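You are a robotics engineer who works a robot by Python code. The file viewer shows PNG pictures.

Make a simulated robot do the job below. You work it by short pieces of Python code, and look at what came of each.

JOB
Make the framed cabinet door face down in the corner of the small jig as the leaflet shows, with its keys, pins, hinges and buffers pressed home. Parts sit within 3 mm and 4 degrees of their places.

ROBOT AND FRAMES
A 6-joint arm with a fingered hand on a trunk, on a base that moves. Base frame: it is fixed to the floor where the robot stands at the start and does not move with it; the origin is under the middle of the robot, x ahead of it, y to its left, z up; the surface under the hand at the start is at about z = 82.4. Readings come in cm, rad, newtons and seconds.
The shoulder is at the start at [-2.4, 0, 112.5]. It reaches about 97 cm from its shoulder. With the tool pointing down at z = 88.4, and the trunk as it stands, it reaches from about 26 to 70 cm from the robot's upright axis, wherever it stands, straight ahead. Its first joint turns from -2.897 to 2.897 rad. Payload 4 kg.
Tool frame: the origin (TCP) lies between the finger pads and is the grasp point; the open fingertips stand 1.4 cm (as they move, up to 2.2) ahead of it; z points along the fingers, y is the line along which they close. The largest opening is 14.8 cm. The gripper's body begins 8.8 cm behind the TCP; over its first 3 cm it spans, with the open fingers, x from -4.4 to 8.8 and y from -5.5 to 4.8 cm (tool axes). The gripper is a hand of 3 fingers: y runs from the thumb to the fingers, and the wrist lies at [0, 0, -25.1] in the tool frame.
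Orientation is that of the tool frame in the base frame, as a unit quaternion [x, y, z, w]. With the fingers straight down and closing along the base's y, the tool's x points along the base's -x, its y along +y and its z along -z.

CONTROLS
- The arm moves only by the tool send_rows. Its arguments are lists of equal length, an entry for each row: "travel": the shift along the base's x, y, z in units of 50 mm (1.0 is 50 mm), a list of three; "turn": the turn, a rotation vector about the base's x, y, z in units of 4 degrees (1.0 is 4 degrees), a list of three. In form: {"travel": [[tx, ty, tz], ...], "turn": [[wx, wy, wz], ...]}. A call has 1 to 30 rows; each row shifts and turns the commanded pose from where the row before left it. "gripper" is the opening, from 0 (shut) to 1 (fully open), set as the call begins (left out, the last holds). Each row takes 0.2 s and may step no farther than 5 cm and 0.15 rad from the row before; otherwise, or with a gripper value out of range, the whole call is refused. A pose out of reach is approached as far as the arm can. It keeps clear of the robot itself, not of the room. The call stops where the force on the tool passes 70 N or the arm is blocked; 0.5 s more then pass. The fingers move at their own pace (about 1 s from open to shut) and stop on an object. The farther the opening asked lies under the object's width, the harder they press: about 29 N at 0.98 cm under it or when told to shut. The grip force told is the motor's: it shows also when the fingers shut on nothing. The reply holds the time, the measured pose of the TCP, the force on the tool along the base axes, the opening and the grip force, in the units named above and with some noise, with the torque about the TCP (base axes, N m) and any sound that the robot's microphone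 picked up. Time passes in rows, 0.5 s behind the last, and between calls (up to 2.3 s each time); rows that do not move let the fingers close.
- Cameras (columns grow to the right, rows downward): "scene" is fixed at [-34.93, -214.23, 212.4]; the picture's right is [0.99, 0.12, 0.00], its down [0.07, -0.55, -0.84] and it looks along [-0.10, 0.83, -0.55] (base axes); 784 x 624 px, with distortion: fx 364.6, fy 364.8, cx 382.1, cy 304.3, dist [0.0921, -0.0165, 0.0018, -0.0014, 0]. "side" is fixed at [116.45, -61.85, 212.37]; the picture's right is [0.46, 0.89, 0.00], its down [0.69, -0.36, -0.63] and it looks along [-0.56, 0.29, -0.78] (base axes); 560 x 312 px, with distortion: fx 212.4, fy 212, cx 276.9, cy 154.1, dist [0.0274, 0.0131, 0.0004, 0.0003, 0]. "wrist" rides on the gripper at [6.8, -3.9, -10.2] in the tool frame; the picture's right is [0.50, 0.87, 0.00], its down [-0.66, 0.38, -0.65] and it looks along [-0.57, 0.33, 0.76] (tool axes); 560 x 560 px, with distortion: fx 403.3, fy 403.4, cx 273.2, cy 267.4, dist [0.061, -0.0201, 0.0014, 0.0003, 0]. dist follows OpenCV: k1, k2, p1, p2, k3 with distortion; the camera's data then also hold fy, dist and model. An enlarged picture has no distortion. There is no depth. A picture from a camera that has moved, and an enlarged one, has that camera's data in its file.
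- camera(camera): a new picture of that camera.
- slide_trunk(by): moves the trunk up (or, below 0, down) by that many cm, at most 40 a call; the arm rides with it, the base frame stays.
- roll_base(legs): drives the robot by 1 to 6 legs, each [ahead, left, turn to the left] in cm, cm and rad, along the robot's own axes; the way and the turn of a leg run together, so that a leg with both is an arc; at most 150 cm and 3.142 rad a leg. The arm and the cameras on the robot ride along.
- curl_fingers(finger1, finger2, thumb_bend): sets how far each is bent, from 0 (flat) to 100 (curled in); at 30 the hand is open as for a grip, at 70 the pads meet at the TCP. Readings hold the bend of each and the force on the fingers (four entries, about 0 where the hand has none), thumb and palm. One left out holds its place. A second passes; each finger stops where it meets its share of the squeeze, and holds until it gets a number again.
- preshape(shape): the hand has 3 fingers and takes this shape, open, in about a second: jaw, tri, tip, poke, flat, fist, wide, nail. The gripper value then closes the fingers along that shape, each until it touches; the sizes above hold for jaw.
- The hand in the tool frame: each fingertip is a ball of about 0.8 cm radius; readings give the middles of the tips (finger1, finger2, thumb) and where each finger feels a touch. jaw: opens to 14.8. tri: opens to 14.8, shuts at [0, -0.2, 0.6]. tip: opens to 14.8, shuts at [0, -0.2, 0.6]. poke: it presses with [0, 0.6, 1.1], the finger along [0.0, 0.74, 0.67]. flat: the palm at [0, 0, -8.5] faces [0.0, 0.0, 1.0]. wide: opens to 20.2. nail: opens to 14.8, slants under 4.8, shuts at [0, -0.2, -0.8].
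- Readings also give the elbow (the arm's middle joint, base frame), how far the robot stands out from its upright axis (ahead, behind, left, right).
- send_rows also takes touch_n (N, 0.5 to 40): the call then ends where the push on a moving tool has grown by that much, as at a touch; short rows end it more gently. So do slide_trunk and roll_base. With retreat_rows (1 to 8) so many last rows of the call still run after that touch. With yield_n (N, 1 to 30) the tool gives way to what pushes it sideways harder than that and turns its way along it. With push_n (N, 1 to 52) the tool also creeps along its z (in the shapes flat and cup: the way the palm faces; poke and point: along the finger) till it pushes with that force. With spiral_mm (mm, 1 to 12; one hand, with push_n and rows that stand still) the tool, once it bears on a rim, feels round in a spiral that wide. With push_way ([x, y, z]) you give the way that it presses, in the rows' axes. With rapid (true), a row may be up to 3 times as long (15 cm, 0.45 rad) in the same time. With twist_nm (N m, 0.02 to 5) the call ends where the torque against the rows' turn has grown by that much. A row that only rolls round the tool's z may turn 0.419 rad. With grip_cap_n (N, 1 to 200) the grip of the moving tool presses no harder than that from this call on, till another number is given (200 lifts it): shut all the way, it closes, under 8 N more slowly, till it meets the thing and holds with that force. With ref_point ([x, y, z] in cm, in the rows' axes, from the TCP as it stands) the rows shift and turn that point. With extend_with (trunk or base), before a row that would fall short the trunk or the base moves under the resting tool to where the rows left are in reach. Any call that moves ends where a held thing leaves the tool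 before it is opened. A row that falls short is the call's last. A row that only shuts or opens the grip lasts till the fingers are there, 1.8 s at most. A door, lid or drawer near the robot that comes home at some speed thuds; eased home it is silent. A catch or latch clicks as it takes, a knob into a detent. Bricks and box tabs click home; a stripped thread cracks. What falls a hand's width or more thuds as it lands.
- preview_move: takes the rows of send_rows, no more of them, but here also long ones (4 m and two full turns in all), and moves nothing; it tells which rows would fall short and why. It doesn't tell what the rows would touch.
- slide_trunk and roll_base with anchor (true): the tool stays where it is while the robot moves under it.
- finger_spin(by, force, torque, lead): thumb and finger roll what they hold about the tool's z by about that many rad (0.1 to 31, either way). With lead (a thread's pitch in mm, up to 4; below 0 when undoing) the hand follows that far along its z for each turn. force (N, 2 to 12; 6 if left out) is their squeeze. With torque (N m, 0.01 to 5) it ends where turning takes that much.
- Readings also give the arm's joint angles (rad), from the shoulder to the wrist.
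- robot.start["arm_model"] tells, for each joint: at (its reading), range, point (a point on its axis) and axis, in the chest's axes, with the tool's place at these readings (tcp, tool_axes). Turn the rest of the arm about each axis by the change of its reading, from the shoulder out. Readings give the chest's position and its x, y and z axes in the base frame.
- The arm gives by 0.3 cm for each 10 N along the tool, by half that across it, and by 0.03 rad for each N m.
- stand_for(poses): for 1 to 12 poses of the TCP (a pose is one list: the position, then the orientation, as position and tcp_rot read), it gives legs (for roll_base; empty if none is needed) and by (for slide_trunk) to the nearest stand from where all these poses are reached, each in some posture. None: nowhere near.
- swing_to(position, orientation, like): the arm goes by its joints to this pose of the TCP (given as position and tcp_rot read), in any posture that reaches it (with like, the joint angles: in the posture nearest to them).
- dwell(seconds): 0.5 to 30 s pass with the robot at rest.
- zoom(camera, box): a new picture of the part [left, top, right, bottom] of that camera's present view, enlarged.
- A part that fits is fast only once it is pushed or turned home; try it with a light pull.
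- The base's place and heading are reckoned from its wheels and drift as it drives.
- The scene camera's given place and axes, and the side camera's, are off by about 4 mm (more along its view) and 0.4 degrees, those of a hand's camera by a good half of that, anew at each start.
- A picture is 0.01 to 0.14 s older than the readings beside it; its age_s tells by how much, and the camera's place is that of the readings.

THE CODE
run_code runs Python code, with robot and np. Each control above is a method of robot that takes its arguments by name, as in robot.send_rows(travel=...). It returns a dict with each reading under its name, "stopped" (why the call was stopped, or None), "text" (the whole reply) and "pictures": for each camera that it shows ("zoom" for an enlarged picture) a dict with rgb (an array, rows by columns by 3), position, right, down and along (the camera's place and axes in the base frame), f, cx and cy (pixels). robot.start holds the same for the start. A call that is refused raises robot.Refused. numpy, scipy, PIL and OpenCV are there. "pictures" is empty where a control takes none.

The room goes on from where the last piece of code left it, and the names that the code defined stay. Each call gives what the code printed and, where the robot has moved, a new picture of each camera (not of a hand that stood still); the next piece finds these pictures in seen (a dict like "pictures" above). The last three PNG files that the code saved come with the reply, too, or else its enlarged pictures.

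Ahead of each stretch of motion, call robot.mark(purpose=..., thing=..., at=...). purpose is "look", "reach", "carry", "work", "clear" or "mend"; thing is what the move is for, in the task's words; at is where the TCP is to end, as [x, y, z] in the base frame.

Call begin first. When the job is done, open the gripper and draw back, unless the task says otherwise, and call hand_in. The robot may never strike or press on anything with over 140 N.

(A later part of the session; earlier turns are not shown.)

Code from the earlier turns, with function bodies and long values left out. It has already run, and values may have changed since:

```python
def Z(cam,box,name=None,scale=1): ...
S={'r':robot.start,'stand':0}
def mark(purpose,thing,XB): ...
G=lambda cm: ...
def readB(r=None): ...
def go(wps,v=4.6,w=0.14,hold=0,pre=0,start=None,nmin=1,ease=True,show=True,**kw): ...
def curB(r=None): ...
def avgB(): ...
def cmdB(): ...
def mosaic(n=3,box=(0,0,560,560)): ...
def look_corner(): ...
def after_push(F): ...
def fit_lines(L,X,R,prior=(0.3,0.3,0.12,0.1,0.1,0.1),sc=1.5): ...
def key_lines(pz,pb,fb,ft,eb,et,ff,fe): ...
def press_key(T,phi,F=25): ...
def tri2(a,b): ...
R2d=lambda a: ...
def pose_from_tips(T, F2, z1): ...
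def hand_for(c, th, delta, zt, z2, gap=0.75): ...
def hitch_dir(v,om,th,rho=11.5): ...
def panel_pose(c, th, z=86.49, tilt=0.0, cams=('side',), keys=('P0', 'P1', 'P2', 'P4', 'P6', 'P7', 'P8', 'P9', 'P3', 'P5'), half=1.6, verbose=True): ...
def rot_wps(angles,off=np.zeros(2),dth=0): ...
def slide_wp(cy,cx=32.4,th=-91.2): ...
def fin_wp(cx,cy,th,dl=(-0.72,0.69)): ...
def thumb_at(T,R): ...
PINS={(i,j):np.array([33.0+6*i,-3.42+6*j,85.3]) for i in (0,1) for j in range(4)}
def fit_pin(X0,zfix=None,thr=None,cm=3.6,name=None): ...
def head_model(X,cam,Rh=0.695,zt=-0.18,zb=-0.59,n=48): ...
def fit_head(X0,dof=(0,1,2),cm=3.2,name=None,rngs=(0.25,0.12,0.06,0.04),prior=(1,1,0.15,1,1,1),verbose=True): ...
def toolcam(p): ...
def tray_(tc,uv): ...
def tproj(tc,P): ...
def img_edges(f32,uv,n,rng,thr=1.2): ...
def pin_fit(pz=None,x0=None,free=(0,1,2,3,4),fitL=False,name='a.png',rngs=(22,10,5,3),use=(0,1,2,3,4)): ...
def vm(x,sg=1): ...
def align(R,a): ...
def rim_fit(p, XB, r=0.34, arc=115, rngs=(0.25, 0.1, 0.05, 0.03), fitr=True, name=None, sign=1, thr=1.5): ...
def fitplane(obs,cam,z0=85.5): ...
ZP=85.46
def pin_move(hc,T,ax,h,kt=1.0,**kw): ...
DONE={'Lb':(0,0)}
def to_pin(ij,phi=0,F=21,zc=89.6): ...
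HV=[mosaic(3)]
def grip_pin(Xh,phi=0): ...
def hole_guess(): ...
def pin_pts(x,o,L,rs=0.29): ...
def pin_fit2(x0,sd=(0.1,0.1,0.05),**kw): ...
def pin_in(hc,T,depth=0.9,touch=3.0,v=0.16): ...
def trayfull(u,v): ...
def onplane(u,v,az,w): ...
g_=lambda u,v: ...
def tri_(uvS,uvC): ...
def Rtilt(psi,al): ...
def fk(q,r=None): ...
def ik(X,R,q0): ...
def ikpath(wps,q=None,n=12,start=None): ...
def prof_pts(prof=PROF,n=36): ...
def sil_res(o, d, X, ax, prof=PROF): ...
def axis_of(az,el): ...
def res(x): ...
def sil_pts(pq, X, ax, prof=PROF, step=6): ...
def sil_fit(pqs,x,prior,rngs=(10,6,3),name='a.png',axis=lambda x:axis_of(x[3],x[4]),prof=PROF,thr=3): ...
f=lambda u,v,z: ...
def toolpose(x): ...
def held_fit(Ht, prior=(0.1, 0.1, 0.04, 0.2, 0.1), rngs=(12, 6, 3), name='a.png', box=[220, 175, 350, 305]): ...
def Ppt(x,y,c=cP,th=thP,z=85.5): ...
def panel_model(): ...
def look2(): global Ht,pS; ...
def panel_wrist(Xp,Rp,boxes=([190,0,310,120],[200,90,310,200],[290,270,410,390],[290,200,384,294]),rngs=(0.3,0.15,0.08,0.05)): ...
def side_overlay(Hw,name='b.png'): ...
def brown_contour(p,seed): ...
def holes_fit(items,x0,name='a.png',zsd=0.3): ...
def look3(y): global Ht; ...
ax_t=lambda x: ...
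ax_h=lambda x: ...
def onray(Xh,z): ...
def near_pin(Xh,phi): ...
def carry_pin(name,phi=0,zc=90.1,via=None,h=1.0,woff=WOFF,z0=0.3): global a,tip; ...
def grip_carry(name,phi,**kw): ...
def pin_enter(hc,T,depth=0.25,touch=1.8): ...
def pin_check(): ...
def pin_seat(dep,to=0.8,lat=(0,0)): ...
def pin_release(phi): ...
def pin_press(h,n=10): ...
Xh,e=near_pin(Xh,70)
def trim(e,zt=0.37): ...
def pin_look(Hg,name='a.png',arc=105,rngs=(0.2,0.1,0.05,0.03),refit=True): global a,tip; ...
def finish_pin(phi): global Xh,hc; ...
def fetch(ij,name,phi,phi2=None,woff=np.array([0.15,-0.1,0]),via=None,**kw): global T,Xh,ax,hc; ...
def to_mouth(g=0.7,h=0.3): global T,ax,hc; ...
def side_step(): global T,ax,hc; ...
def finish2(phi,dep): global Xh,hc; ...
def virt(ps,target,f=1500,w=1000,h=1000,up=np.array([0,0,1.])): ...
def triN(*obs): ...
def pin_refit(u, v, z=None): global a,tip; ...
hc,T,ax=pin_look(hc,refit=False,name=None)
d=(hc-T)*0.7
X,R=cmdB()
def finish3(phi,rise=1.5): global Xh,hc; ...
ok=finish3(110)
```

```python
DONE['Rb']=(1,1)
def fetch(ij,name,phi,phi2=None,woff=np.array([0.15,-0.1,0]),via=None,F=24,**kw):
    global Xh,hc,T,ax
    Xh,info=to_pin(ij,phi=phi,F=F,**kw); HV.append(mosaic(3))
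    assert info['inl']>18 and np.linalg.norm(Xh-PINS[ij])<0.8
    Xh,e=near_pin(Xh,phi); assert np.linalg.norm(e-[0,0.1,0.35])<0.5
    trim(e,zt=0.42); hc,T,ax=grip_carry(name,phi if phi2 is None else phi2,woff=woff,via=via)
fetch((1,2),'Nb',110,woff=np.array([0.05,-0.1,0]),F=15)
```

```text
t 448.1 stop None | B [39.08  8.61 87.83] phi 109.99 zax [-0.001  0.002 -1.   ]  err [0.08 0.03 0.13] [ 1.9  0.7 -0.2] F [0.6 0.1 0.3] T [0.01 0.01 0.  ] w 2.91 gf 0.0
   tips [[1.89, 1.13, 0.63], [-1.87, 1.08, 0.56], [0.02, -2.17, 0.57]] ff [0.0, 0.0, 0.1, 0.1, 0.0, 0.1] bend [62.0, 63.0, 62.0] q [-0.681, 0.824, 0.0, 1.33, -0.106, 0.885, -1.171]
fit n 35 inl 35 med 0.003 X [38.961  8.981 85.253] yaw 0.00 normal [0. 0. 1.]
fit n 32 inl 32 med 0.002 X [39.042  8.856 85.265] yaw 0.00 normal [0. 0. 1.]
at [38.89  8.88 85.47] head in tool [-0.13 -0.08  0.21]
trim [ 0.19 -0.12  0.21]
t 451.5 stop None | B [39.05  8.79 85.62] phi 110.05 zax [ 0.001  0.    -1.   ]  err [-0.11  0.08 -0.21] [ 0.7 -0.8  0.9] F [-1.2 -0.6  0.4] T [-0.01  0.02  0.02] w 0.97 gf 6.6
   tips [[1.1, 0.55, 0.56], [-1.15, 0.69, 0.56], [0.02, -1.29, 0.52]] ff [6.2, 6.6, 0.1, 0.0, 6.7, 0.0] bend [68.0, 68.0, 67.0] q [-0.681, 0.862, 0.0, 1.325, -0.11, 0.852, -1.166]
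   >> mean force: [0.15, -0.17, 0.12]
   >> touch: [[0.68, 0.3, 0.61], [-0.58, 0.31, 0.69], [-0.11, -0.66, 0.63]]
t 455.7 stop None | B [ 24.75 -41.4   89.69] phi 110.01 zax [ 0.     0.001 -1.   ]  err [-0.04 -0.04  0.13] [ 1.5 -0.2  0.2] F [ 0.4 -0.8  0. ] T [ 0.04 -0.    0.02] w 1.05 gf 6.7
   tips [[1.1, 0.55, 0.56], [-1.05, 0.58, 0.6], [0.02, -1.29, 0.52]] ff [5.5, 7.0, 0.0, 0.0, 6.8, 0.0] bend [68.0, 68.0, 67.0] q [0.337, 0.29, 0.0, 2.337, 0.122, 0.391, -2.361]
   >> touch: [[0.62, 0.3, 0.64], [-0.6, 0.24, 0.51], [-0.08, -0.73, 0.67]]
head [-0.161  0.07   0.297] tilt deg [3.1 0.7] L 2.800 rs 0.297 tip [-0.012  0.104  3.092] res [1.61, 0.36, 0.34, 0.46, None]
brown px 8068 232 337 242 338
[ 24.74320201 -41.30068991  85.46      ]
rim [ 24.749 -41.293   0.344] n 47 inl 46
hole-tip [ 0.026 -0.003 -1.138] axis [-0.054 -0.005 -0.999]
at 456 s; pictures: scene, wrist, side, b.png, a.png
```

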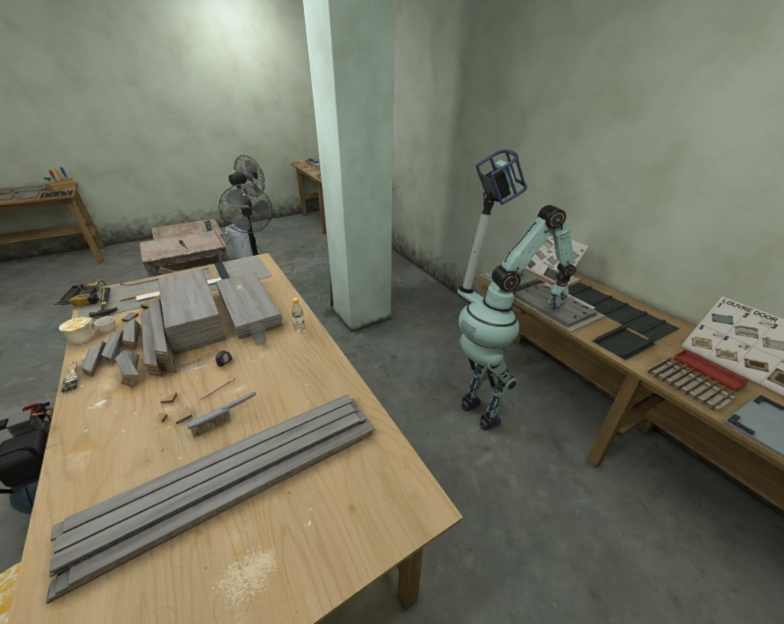

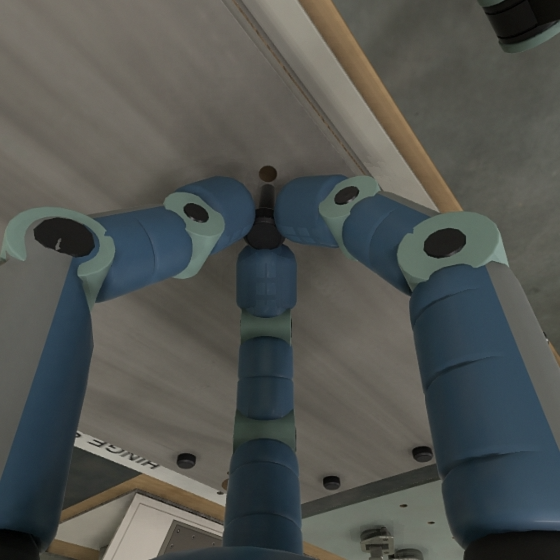

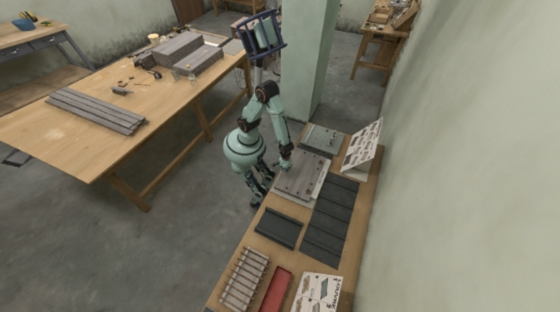

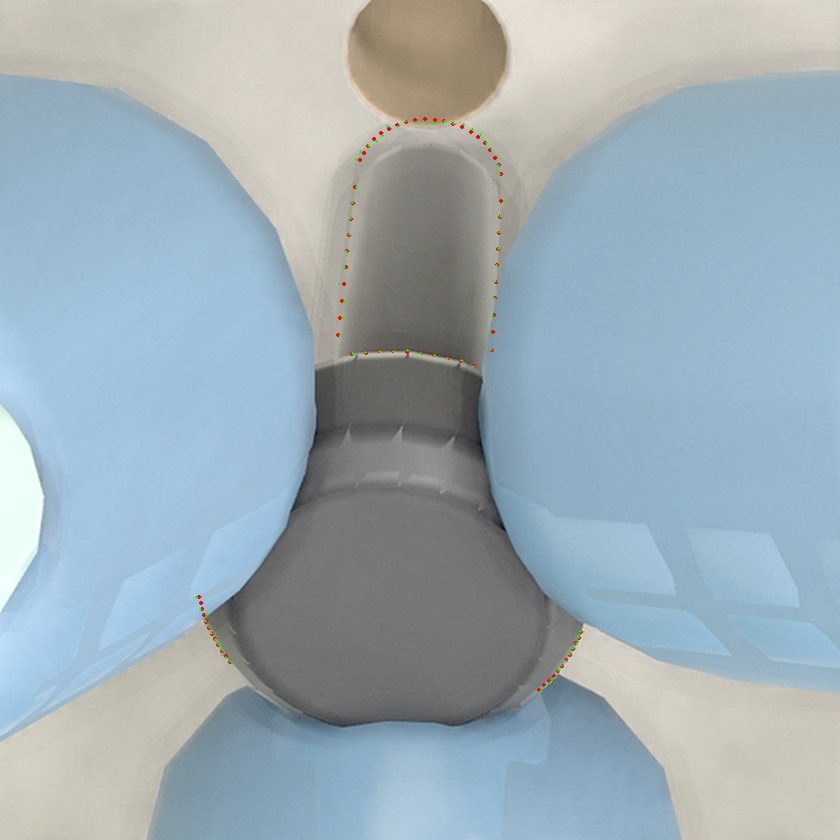

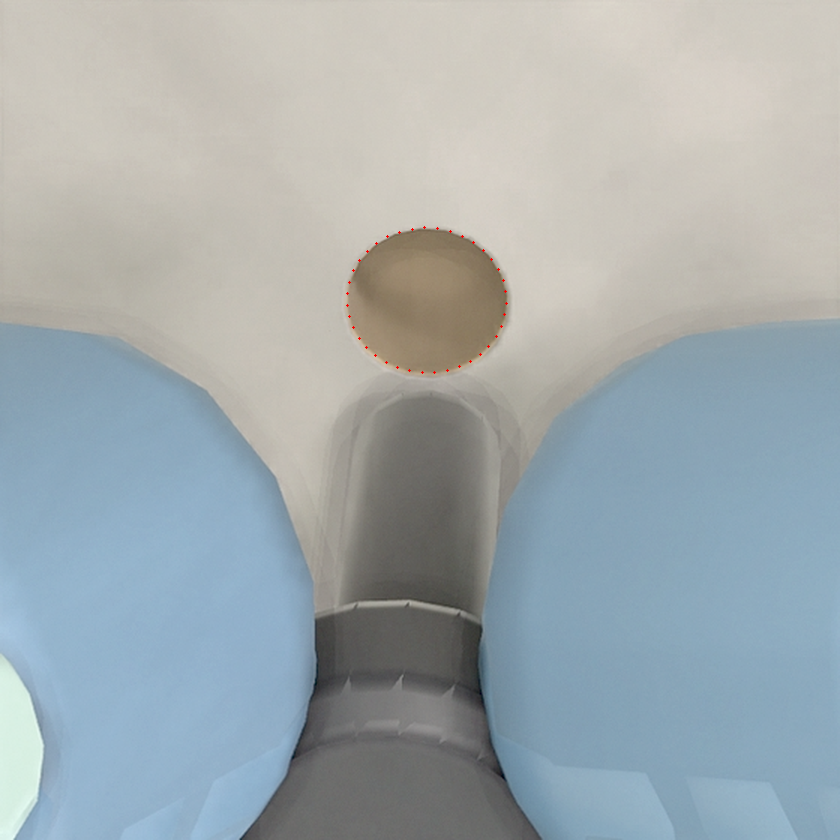

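```python
pin_refit(429,142); hc,T,ax=pin_look(hc,refit=False,name=None)
to_mouth(g=0.8,h=0.32); print(readB()[0],cmdB()[0])
```

```text
head [-0.178  0.081  0.341] tilt deg [0.5 2. ] L 2.800 rs 0.297 tip [-0.152  0.178  3.139] res [0.45, 1.32, 0.41, 0.39, None]
rim [ 24.749 -41.293   0.344] n 47 inl 47
hole-tip [-0.08  -0.12  -1.091] axis [-0.02   0.031 -0.999]
t 456.8 stop None | B [ 24.73 -41.47  88.89] phi 109.97 zax [ 0.     0.003 -1.   ]  err [0.02 0.03 0.04] [ 2.1 -0.4 -0.6] F [-0.4  0.9 -1. ] T [-0.01 -0.03  0.  ] w 1.06 gf 7.4
   tips [[1.07, 0.51, 0.48], [-1.05, 0.58, 0.6], [0.02, -1.29, 0.52]] ff [5.3, 6.8, 0.0, 0.0, 7.1, 0.0] bend [68.0, 68.0, 67.0] q [0.34, 0.312, 0.0, 2.339, 0.129, 0.368, -2.374]
   >> touch: [[0.44, 0.29, 0.63], [-0.73, 0.32, 0.57], [-0.14, -0.74, 0.53]]
head [-0.191  0.069  0.337] tilt deg [1.3 1.8] L 2.800 rs 0.297 tip [-0.129  0.155  3.135] res [0.22, 1.0, 0.44, 0.62, None]
rim [ 24.826 -41.237   0.344] n 47 inl 45
hole-tip [ 0.027  0.033 -0.295] axis [-0.031  0.024 -0.999]
[ 24.81441605 -41.46741264  88.86      ] [ 24.70924993 -41.49673107  88.84607458]
at 457 s; pictures: scene, wrist, side, b.png
```

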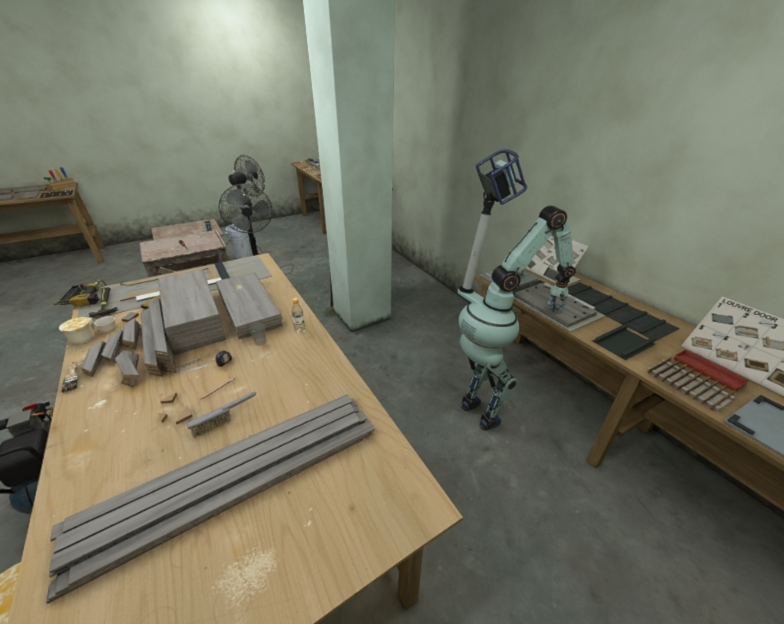

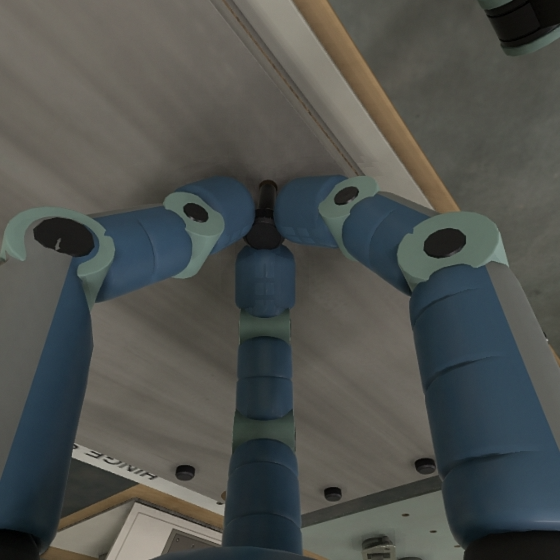

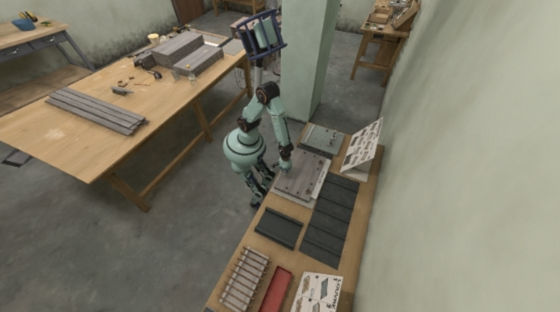

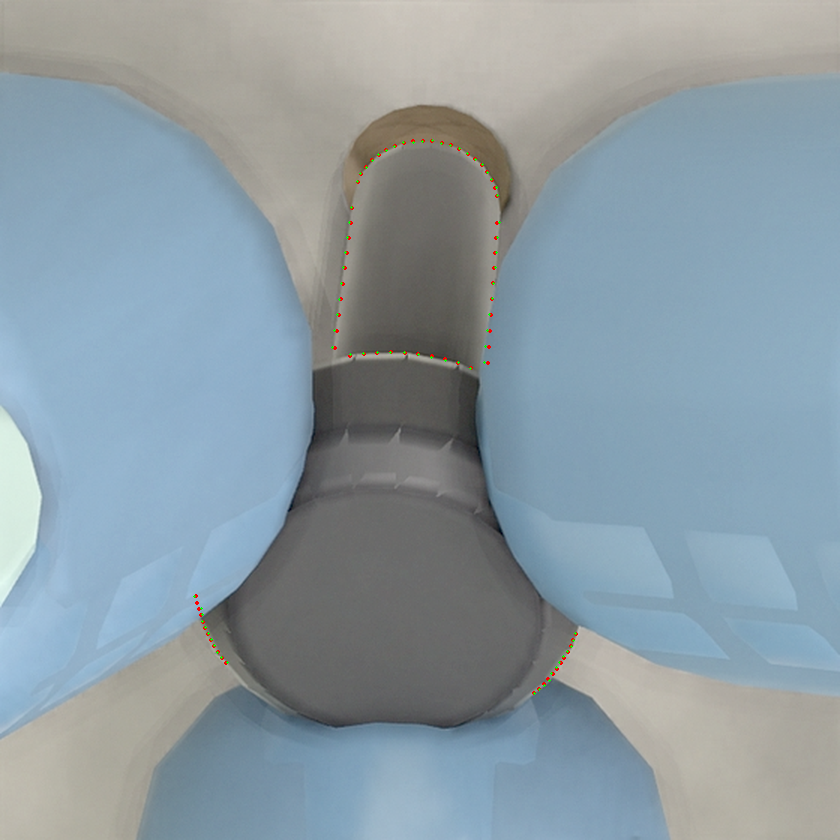

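```python
def finish4(phi):
    X,R=cmdB(); d=(hc-T); h=-d[2]; d=d*0.6
    r=go([(X+[d[0],d[1],-0.1],R),(X+[d[0],d[1],-h-0.18],R)],v=0.12,touch_n=1.6,ease=False)
    dep,dv=pin_check()
    if np.linalg.norm(dv)>12 or r['stopped']: print('CHECK'); return False
    X,R=cmdB(); go([(X+[ax[0]*1.5,ax[1]*1.5,-0.58],R)],v=0.13,touch_n=1.8,ease=False); dep,dv=pin_check()
    if S['r']['grip_width']<0.7 or dep<0.5: print('CHECK2'); return False
    return finish3(phi)
def pin_press(h,n=12):
    X,R=cmdB(); Xm,Rm=curB(); d=np.r_[(h-Rm@np.array([0.0,0.08,0])-Xm)[:2],0]
    r=go([(X+d,R)],nmin=1,hold=n,gripper=0,grip_cap_n=12,push_n=25,push_way=[0,0,-1]); return 'snap' in r['text']
ok=finish4(110); print(ok)
```

```text
t 457.9 stop None | B [ 24.86 -41.27  88.26] phi 109.97 zax [-0.     0.002 -1.   ]  err [ 0.14  0.21 -0.11] [ 1.3  0.5 -0.5] F [-0.  -0.4 -0.1] T [ 0.02  0.05 -0.04] w 1.06 gf 7.3
   tips [[1.07, 0.51, 0.48], [-1.05, 0.58, 0.6], [0.02, -1.29, 0.52]] ff [5.5, 6.9, 0.1, 0.0, 7.1, 0.0] bend [68.0, 68.0, 67.0] q [0.335, 0.33, 0.0, 2.337, 0.133, 0.354, -2.372]
   >> touch: [[0.48, 0.34, 0.57], [-0.69, 0.24, 0.53], [-0.14, -0.69, 0.67]]
head [-0.212  0.082  0.373] tilt deg [0.7 2.4] L 2.800 rs 0.297 tip [-0.179  0.198  3.171] res [None, 0.56, 0.36, 0.38, None]
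depth 0.33 head moved px [ 0.3 -0.3]
t 459.4 stop stopped in row 5: the force on the tool changed by as much as was asked; the commanded pose now lies on the row's line, as far along as the tool got | B [ 24.61 -41.39  87.98] phi 110.01 zax [ 0.002  0.003 -1.   ]  F [ 0.8 -0.2 -0.3] T [-0.   -0.02  0.05] w 1.03 gf 6.5
   tips [[1.07, 0.51, 0.48], [-1.05, 0.58, 0.6], [0.02, -1.29, 0.52]] ff [5.3, 7.2, 0.0, 0.0, 6.8, 0.0] bend [68.0, 68.0, 67.0] q [0.337, 0.337, 0.0, 2.339, 0.138, 0.342, -2.381]
   >> touch: [[0.49, 0.29, 0.56], [-0.7, 0.26, 0.58], [-0.12, -0.72, 0.58]]
   >> stopped in row 5: the force on the tool changed by as much as was asked; the commanded pose now lies on the row's line, as far along as the tool got
head [-0.223  0.084  0.415] tilt deg [-5.3  5. ] L 2.800 rs 0.297 tip [-0.482  0.325  3.192] res [None, 0.61, 0.31, 0.68, None]
depth 0.61 head moved px [-0.2 -3.4]
rim [ 24.852 -41.096   0.344] n 47 inl 32
fit n 31 inl 31 med 0.005 X [ 24.913 -41.166  87.76 ] yaw 0.00 normal [0. 0. 1.]
lean [ 0.06 -0.07] head in tool [-0.28 -0.02  1.71]
t 464.1 stop None | B [ 24.78 -41.45  87.44] phi 110.05 zax [ 0.003 -0.003 -1.   ]  F [-4.  -1.8 23.6] T [-0.07  0.07 -0.04] w 0.0 gf 4.5
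   tips [[0.74, 0.51, 0.72], [-0.49, 0.41, 0.7], [-0.02, -0.61, 0.63]] ff [12.2, 0.0, 0.0, 0.0, 21.8, 0.1] bend [69.0, 70.0, 70.0] q [0.33, 0.354, 0.0, 2.337, 0.133, 0.325, -2.368]
   >> mean force: [-0.35, -1.31, 10.77]
   >> touch: [[0.4, 0.39, 1.07], -, [-0.02, -0.51, 1.24]]
   >> heard: snap
True
at 464 s; pictures: scene, wrist, side, a.png, b.png
```

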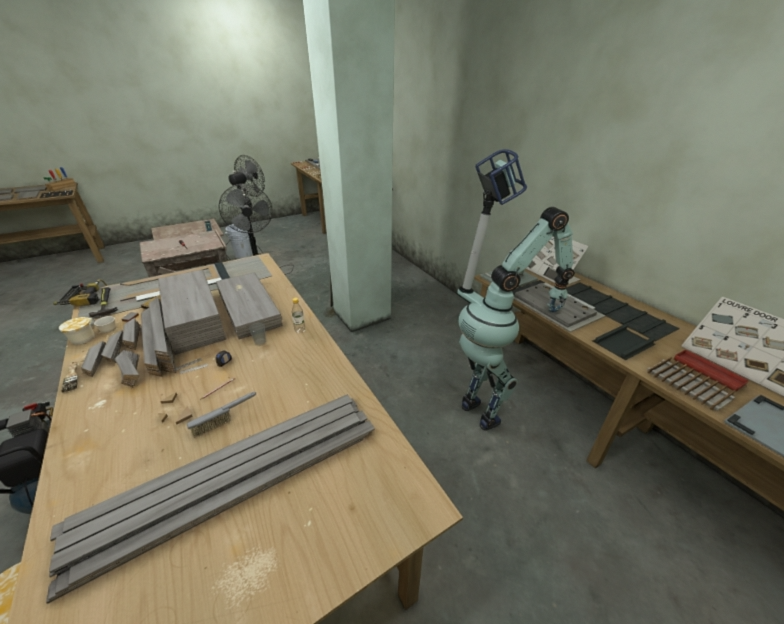

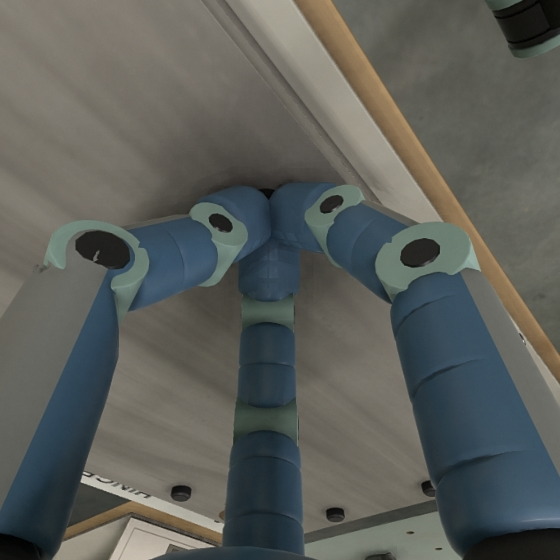

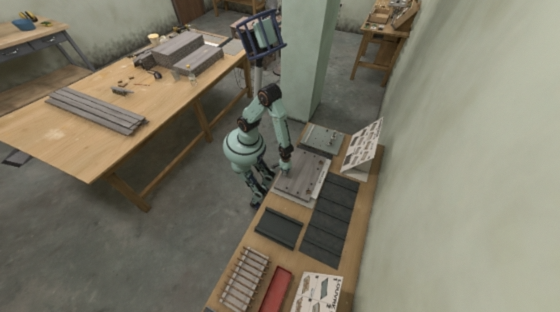

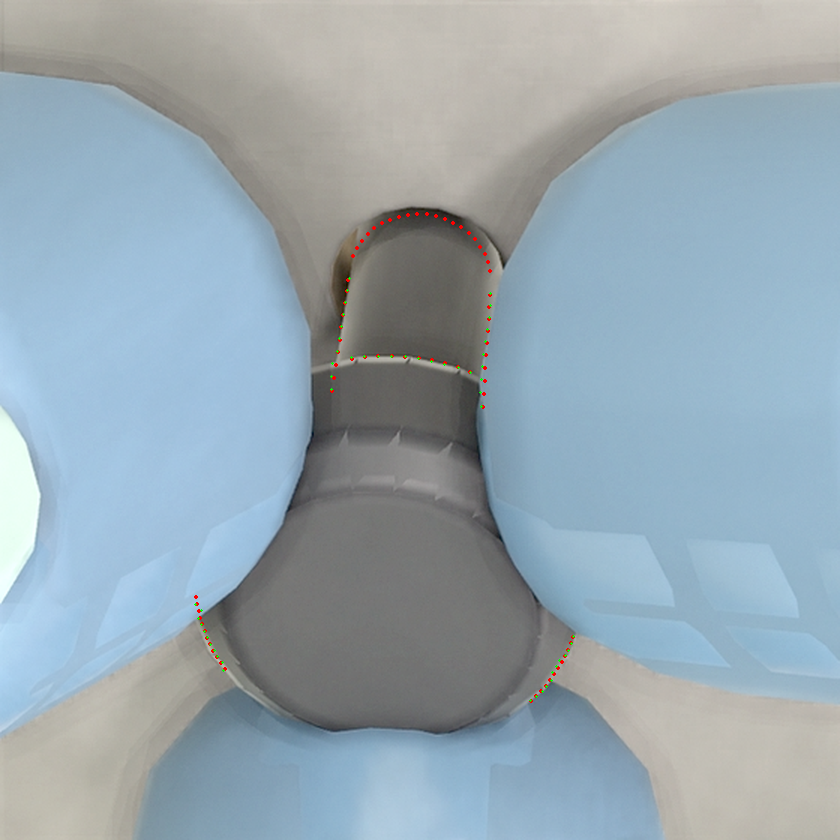

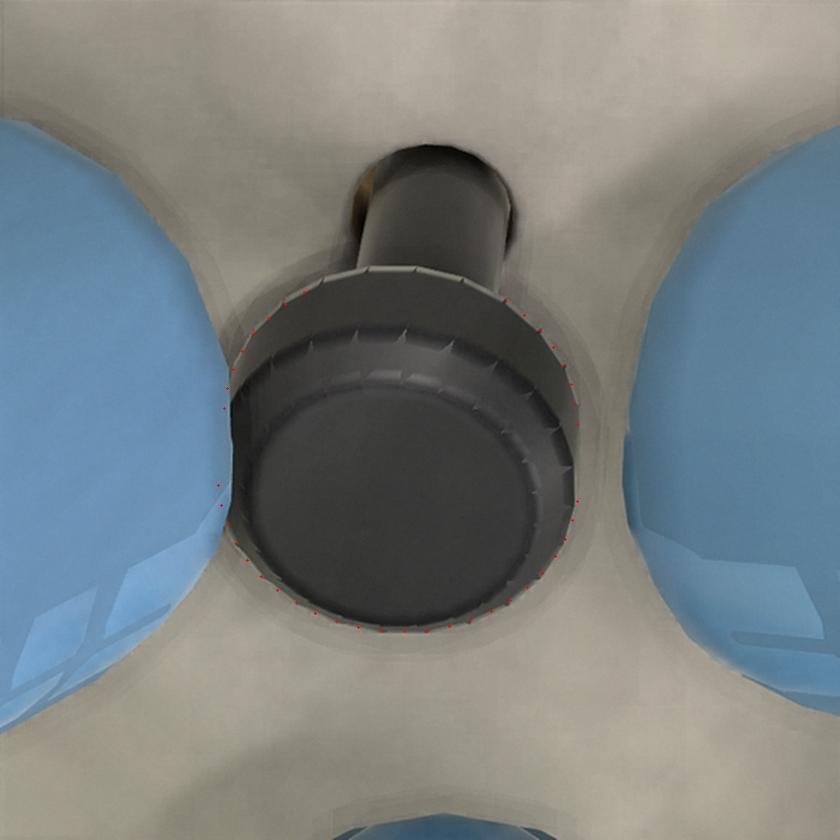

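```python
DONE['Nb']=(1,2)
fetch((1,3),'Na',110,woff=np.array([0.1,-0.1,0]),F=23)
```

```text
t 467.9 stop None | B [38.97 14.8  87.87] phi 109.98 zax [-0.005  0.003 -1.   ]  err [-0.03  0.22  0.17] [ 2.8  4.9 -0.3] F [ 0.  -0.6 -0.5] T [ 0.02 -0.    0.04] w 2.84 gf 0.0
   tips [[1.88, 1.07, 0.68], [-1.95, 1.14, 0.56], [-0.03, -2.14, 0.58]] ff [0.1, 0.0, 0.0, 0.0, 0.0, 0.1] bend [63.0, 62.0, 63.0] q [-0.754, 0.942, 0.0, 1.098, -0.101, 1.007, -1.112]
fit n 37 inl 37 med 0.002 X [38.96  14.968 85.308] yaw 0.00 normal [0. 0. 1.]
fit n 33 inl 33 med 0.003 X [38.947 14.873 85.286] yaw 0.00 normal [0. 0. 1.]
at [39.05 14.86 85.57] head in tool [0.09 0.04 0.28]
trim [-0.06 -0.08  0.14]
t 471.7 stop None | B [38.92 14.77 85.76] phi 110.11 zax [-0.003  0.006 -1.   ]  err [0.01 0.07 0.07] [6.2 3.8 1.8] F [ 0.1 -0.1  0.8] T [0.01 0.01 0.02] w 0.99 gf 5.9
   tips [[1.13, 0.78, 0.61], [-1.01, 0.64, 0.55], [0.02, -1.23, 0.57]] ff [4.4, 3.7, 0.1, 0.0, 4.3, 0.0] bend [67.0, 68.0, 68.0] q [-0.752, 0.976, 0.0, 1.094, -0.101, 0.976, -1.112]
   >> mean force: [-0.07, -0.05, 0.17]
   >> touch: [[0.75, 0.4, 0.62], [-0.46, 0.3, 0.51], [0.09, -0.7, 0.61]]
t 475.5 stop None | B [ 24.84 -27.43  89.65] phi 110.13 zax [ 0.    -0.004 -1.   ]  err [ 0.09 -0.07  0.09] [-4.  -0.4  2.2] F [ 0.7  0.1 -0.4] T [ 0.01 -0.05 -0.01] w 1.03 gf 7.2
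   tips [[1.19, 0.75, 0.55], [-0.99, 0.65, 0.55], [0.02, -1.23, 0.57]] ff [6.3, 4.6, 0.1, 0.0, 6.6, 0.0] bend [67.0, 68.0, 67.0] q [-0.08, 0.258, 0.0, 2.391, -0.038, 0.36, -1.803]
   >> touch: [[0.7, 0.43, 0.52], [-0.44, 0.27, 0.61], [0.18, -0.75, 0.59]]
head [-0.01   0.142  0.441] tilt deg [ 2.9 -2.3] L 2.800 rs 0.297 tip [0.13  0.027 3.235] res [0.65, 0.45, 0.23, 0.63, None]
brown px 5951 246 350 239 322
[ 24.73759614 -27.33556211  85.46      ]
rim [ 24.748 -27.326   0.344] n 47 inl 46
hole-tip [ 0.042  0.137 -0.953] axis [-0.032 -0.06  -0.998]
at 476 s; pictures: scene, wrist, side, b.png, a.png
```

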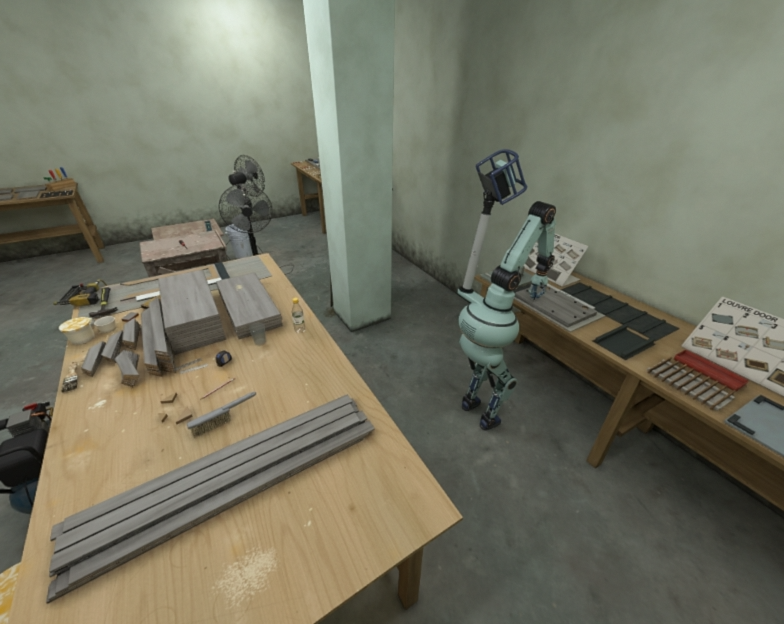

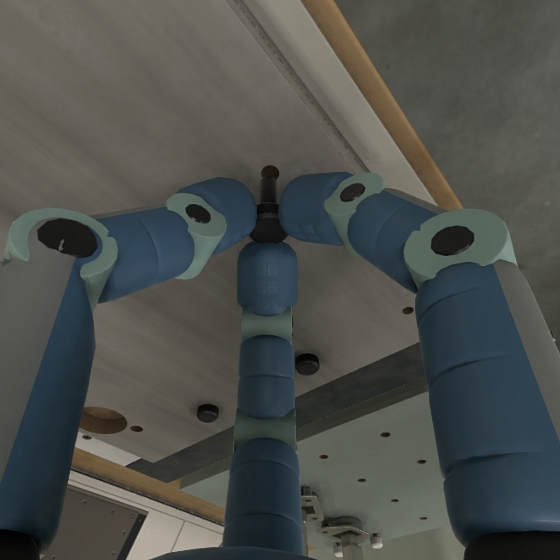

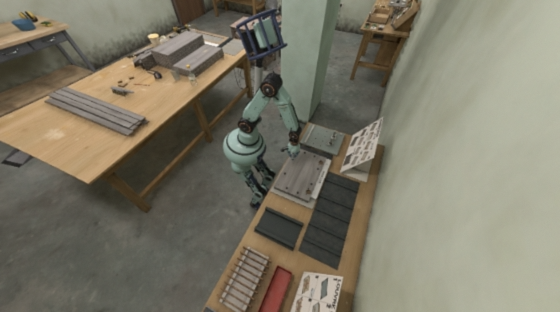

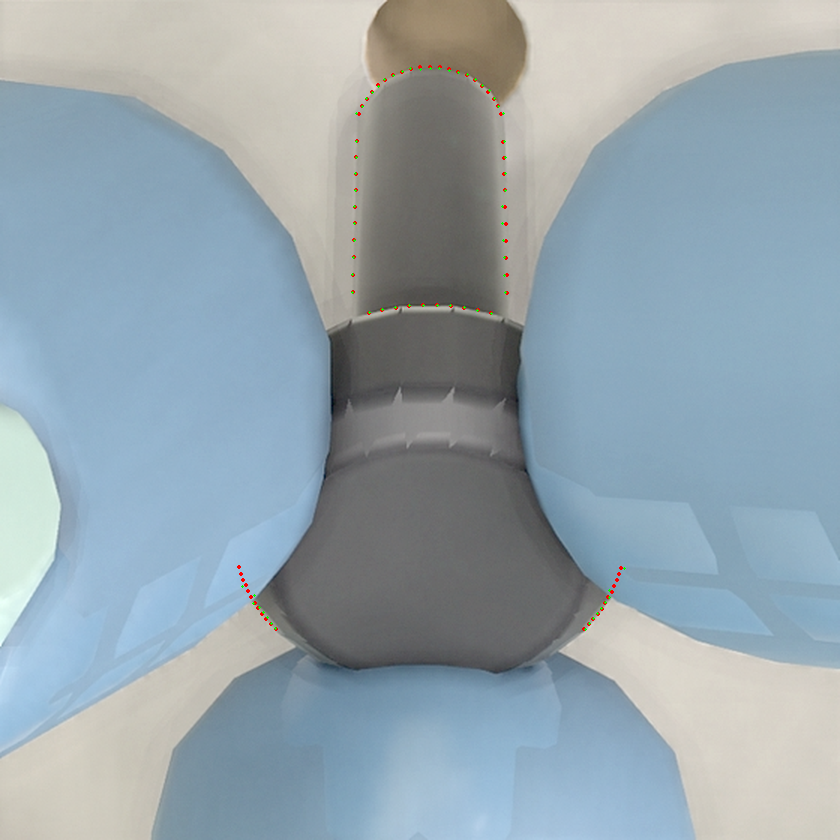

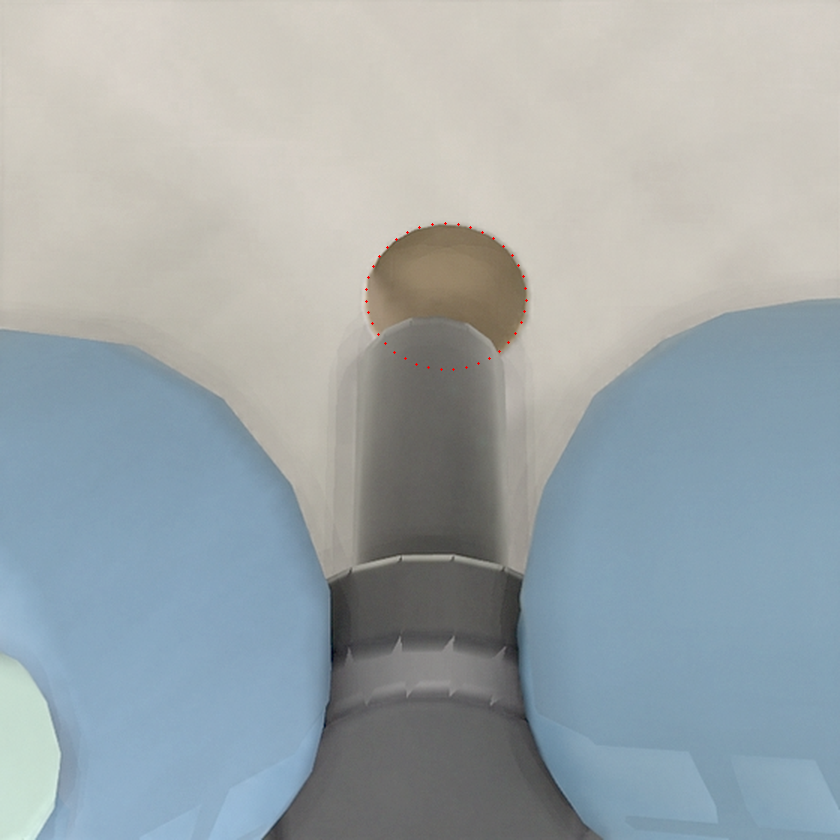

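```python
pin_move(T+(hc-T)*[0.8,0.8,1],T,ax,0.42,kt=0.75,v=0.35,w=0.03,touch_n=1.5,hold=1)
hc,T,ax=pin_look(hc,arc=70,rngs=(0.25,0.12,0.05,0.03),name=None); print(readB()[0],cmdB()[0])
```

```text
t 476.6 stop None | B [ 25.05 -27.31  89.14] phi 110.08 zax [ 0.022  0.048 -0.999]  err [0.29 0.12 0.08] [ 5.7  2.5 -0.3] F [0.8 0.2 0.9] T [ 0.02 -0.01  0.03] w 1.03 gf 7.0
   tips [[1.19, 0.75, 0.55], [-0.99, 0.65, 0.55], [0.02, -1.23, 0.57]] ff [6.3, 4.5, 0.0, 0.0, 6.6, 0.0] bend [67.0, 68.0, 67.0] q [-0.044, 0.267, 0.0, 2.409, 0.134, 0.312, -2.002]
   >> touch: [[0.73, 0.35, 0.59], [-0.52, 0.29, 0.71], [0.11, -0.7, 0.58]]
head [-0.026  0.157  0.477] tilt deg [ 3.3 -2.6] L 2.800 rs 0.297 tip [0.137 0.027 3.269] res [0.34, 1.16, 0.29, 0.36, None]
rim [ 24.911 -27.197   0.344] n 47 inl 47
hole-tip [-0.075 -0.026 -0.408] axis [-0.017 -0.015 -1.   ]
[ 24.86391681 -27.35549038  89.15      ] [ 24.76263349 -27.42886373  89.0519029 ]
at 477 s; pictures: scene, wrist, side, b.png
```

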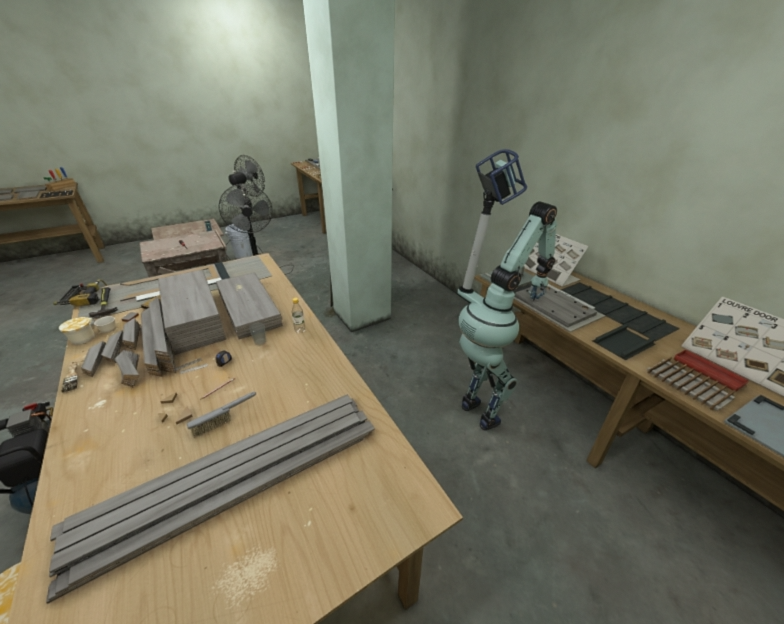

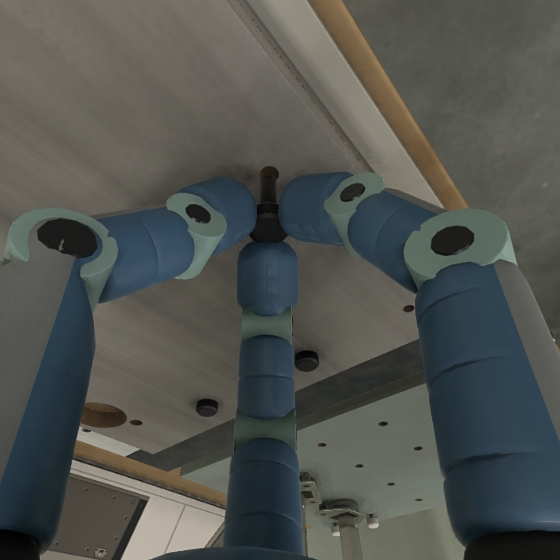

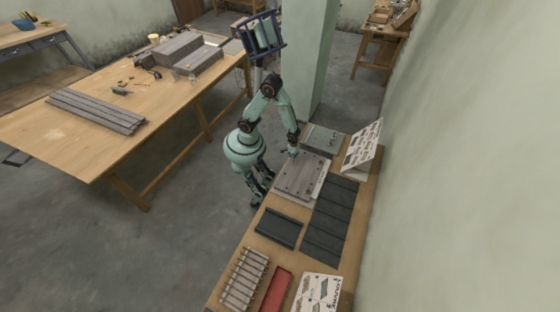

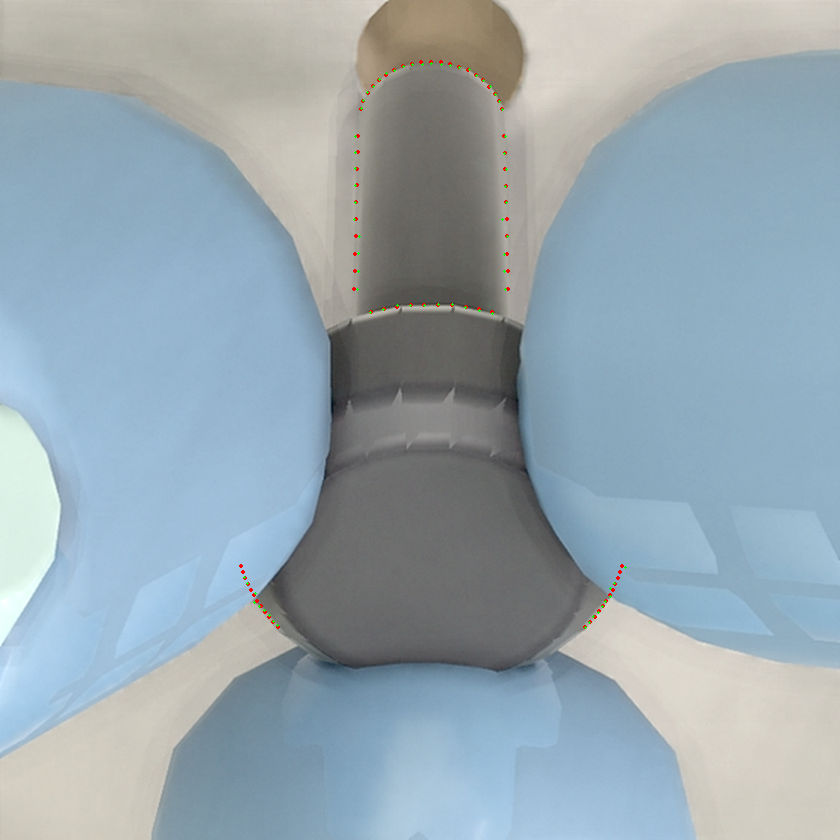

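```python
X,R=cmdB(); d=(hc-T); h=-d[2]; d=d*0.85
r=go([(X+[d[0],d[1],-0.15],R),(X+[d[0],d[1],-h-0.12],R)],v=0.12,touch_n=1.6,ease=False)
dep,dv=pin_check()
```

```text
t 478.0 stop None | B [ 24.76 -27.22  88.56] phi 110.14 zax [ 0.021  0.048 -0.999]  err [0.06 0.23 0.04] [5.5 3.6 0.9] F [ 0.3  0.9 -0.2] T [0.01 0.   0.03] w 1.01 gf 6.9
   tips [[1.19, 0.75, 0.55], [-0.99, 0.65, 0.55], [0.02, -1.23, 0.57]] ff [6.2, 4.6, 0.0, 0.1, 7.2, 0.0] bend [67.0, 68.0, 67.0] q [-0.044, 0.283, 0.0, 2.41, 0.143, 0.295, -2.011]
   >> touch: [[0.69, 0.24, 0.54], [-0.48, 0.3, 0.73], [0.11, -0.68, 0.61]]
head [-0.029  0.143  0.448] tilt deg [ 4.6 -3.3] L 2.800 rs 0.297 tip [ 0.194 -0.018  3.234] res [None, 0.1, 0.23, 0.32, None]
depth 0.17 head moved px [-2.6  2.6]
at 478 s; pictures: scene, wrist, side, a.png
```

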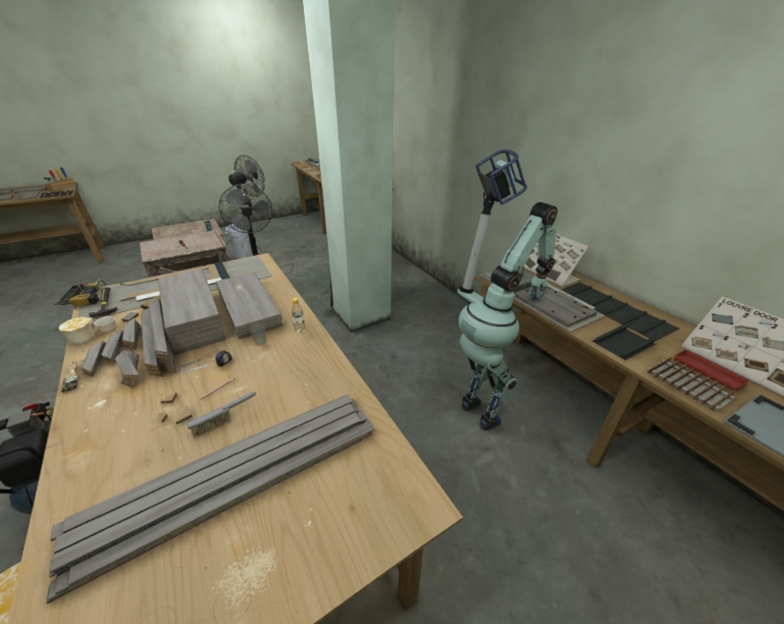

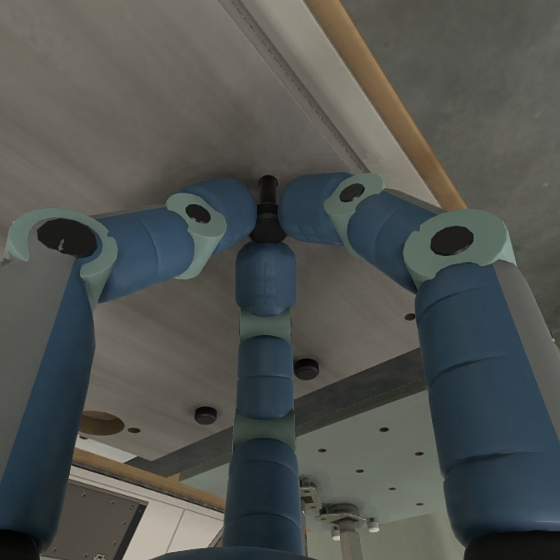

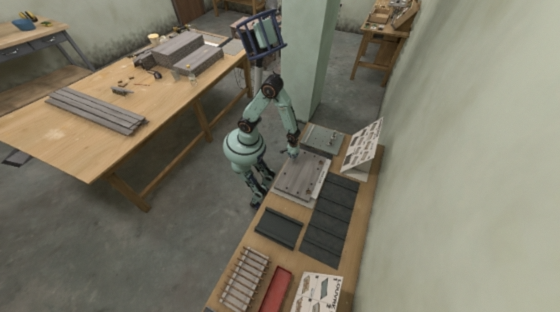

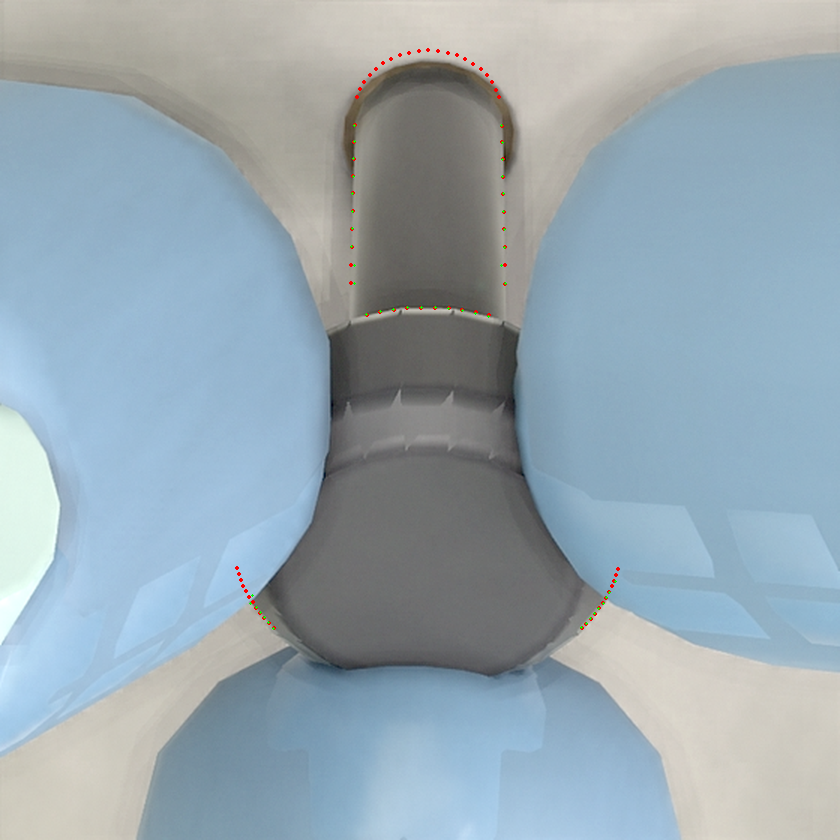

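```python
X,R=cmdB(); go([(X+[-0.02,-0.02,-0.68],R)],v=0.13,touch_n=2.0,ease=False); dep,dv=pin_check()
if S['r']['grip_width']>0.7 and dep>0.5: print(finish3(110))
```

```text
t 479.9 stop stopped in row 6: the force on the tool changed by as much as was asked; the commanded pose now lies on the row's line, as far along as the tool got | B [ 24.9  -27.39  88.08] phi 110.09 zax [ 0.021  0.046 -0.999]  F [-0.2  0.7  1.2] T [ 0.05 -0.01 -0.03] w 1.0 gf 6.9
   tips [[1.19, 0.75, 0.55], [-0.99, 0.65, 0.55], [0.02, -1.23, 0.57]] ff [6.6, 4.2, 0.0, 0.0, 6.8, 0.1] bend [67.0, 68.0, 67.0] q [-0.042, 0.297, 0.0, 2.409, 0.15, 0.283, -2.019]
   >> touch: [[0.71, 0.47, 0.59], [-0.57, 0.29, 0.67], [0.13, -0.71, 0.63]]
   >> stopped in row 6: the force on the tool changed by as much as was asked; the commanded pose now lies on the row's line, as far along as the tool got
head [-0.044  0.139  0.437] tilt deg [ 8.3 -1.8] L 2.800 rs 0.297 tip [0.356 0.05  3.207] res [None, 0.11, 0.17, 0.22, None]
depth 0.65 head moved px [-4.7  5.5]
rim [ 24.642 -27.266   0.344] n 47 inl 45
fit n 33 inl 33 med 0.002 X [ 24.875 -27.175  87.528] yaw 0.00 normal [0. 0. 1.]
lean [0.23 0.09] head in tool [-0.13  0.06  1.73]
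LEAN
False
at 482 s; pictures: scene, wrist, side, a.png, b.png
```

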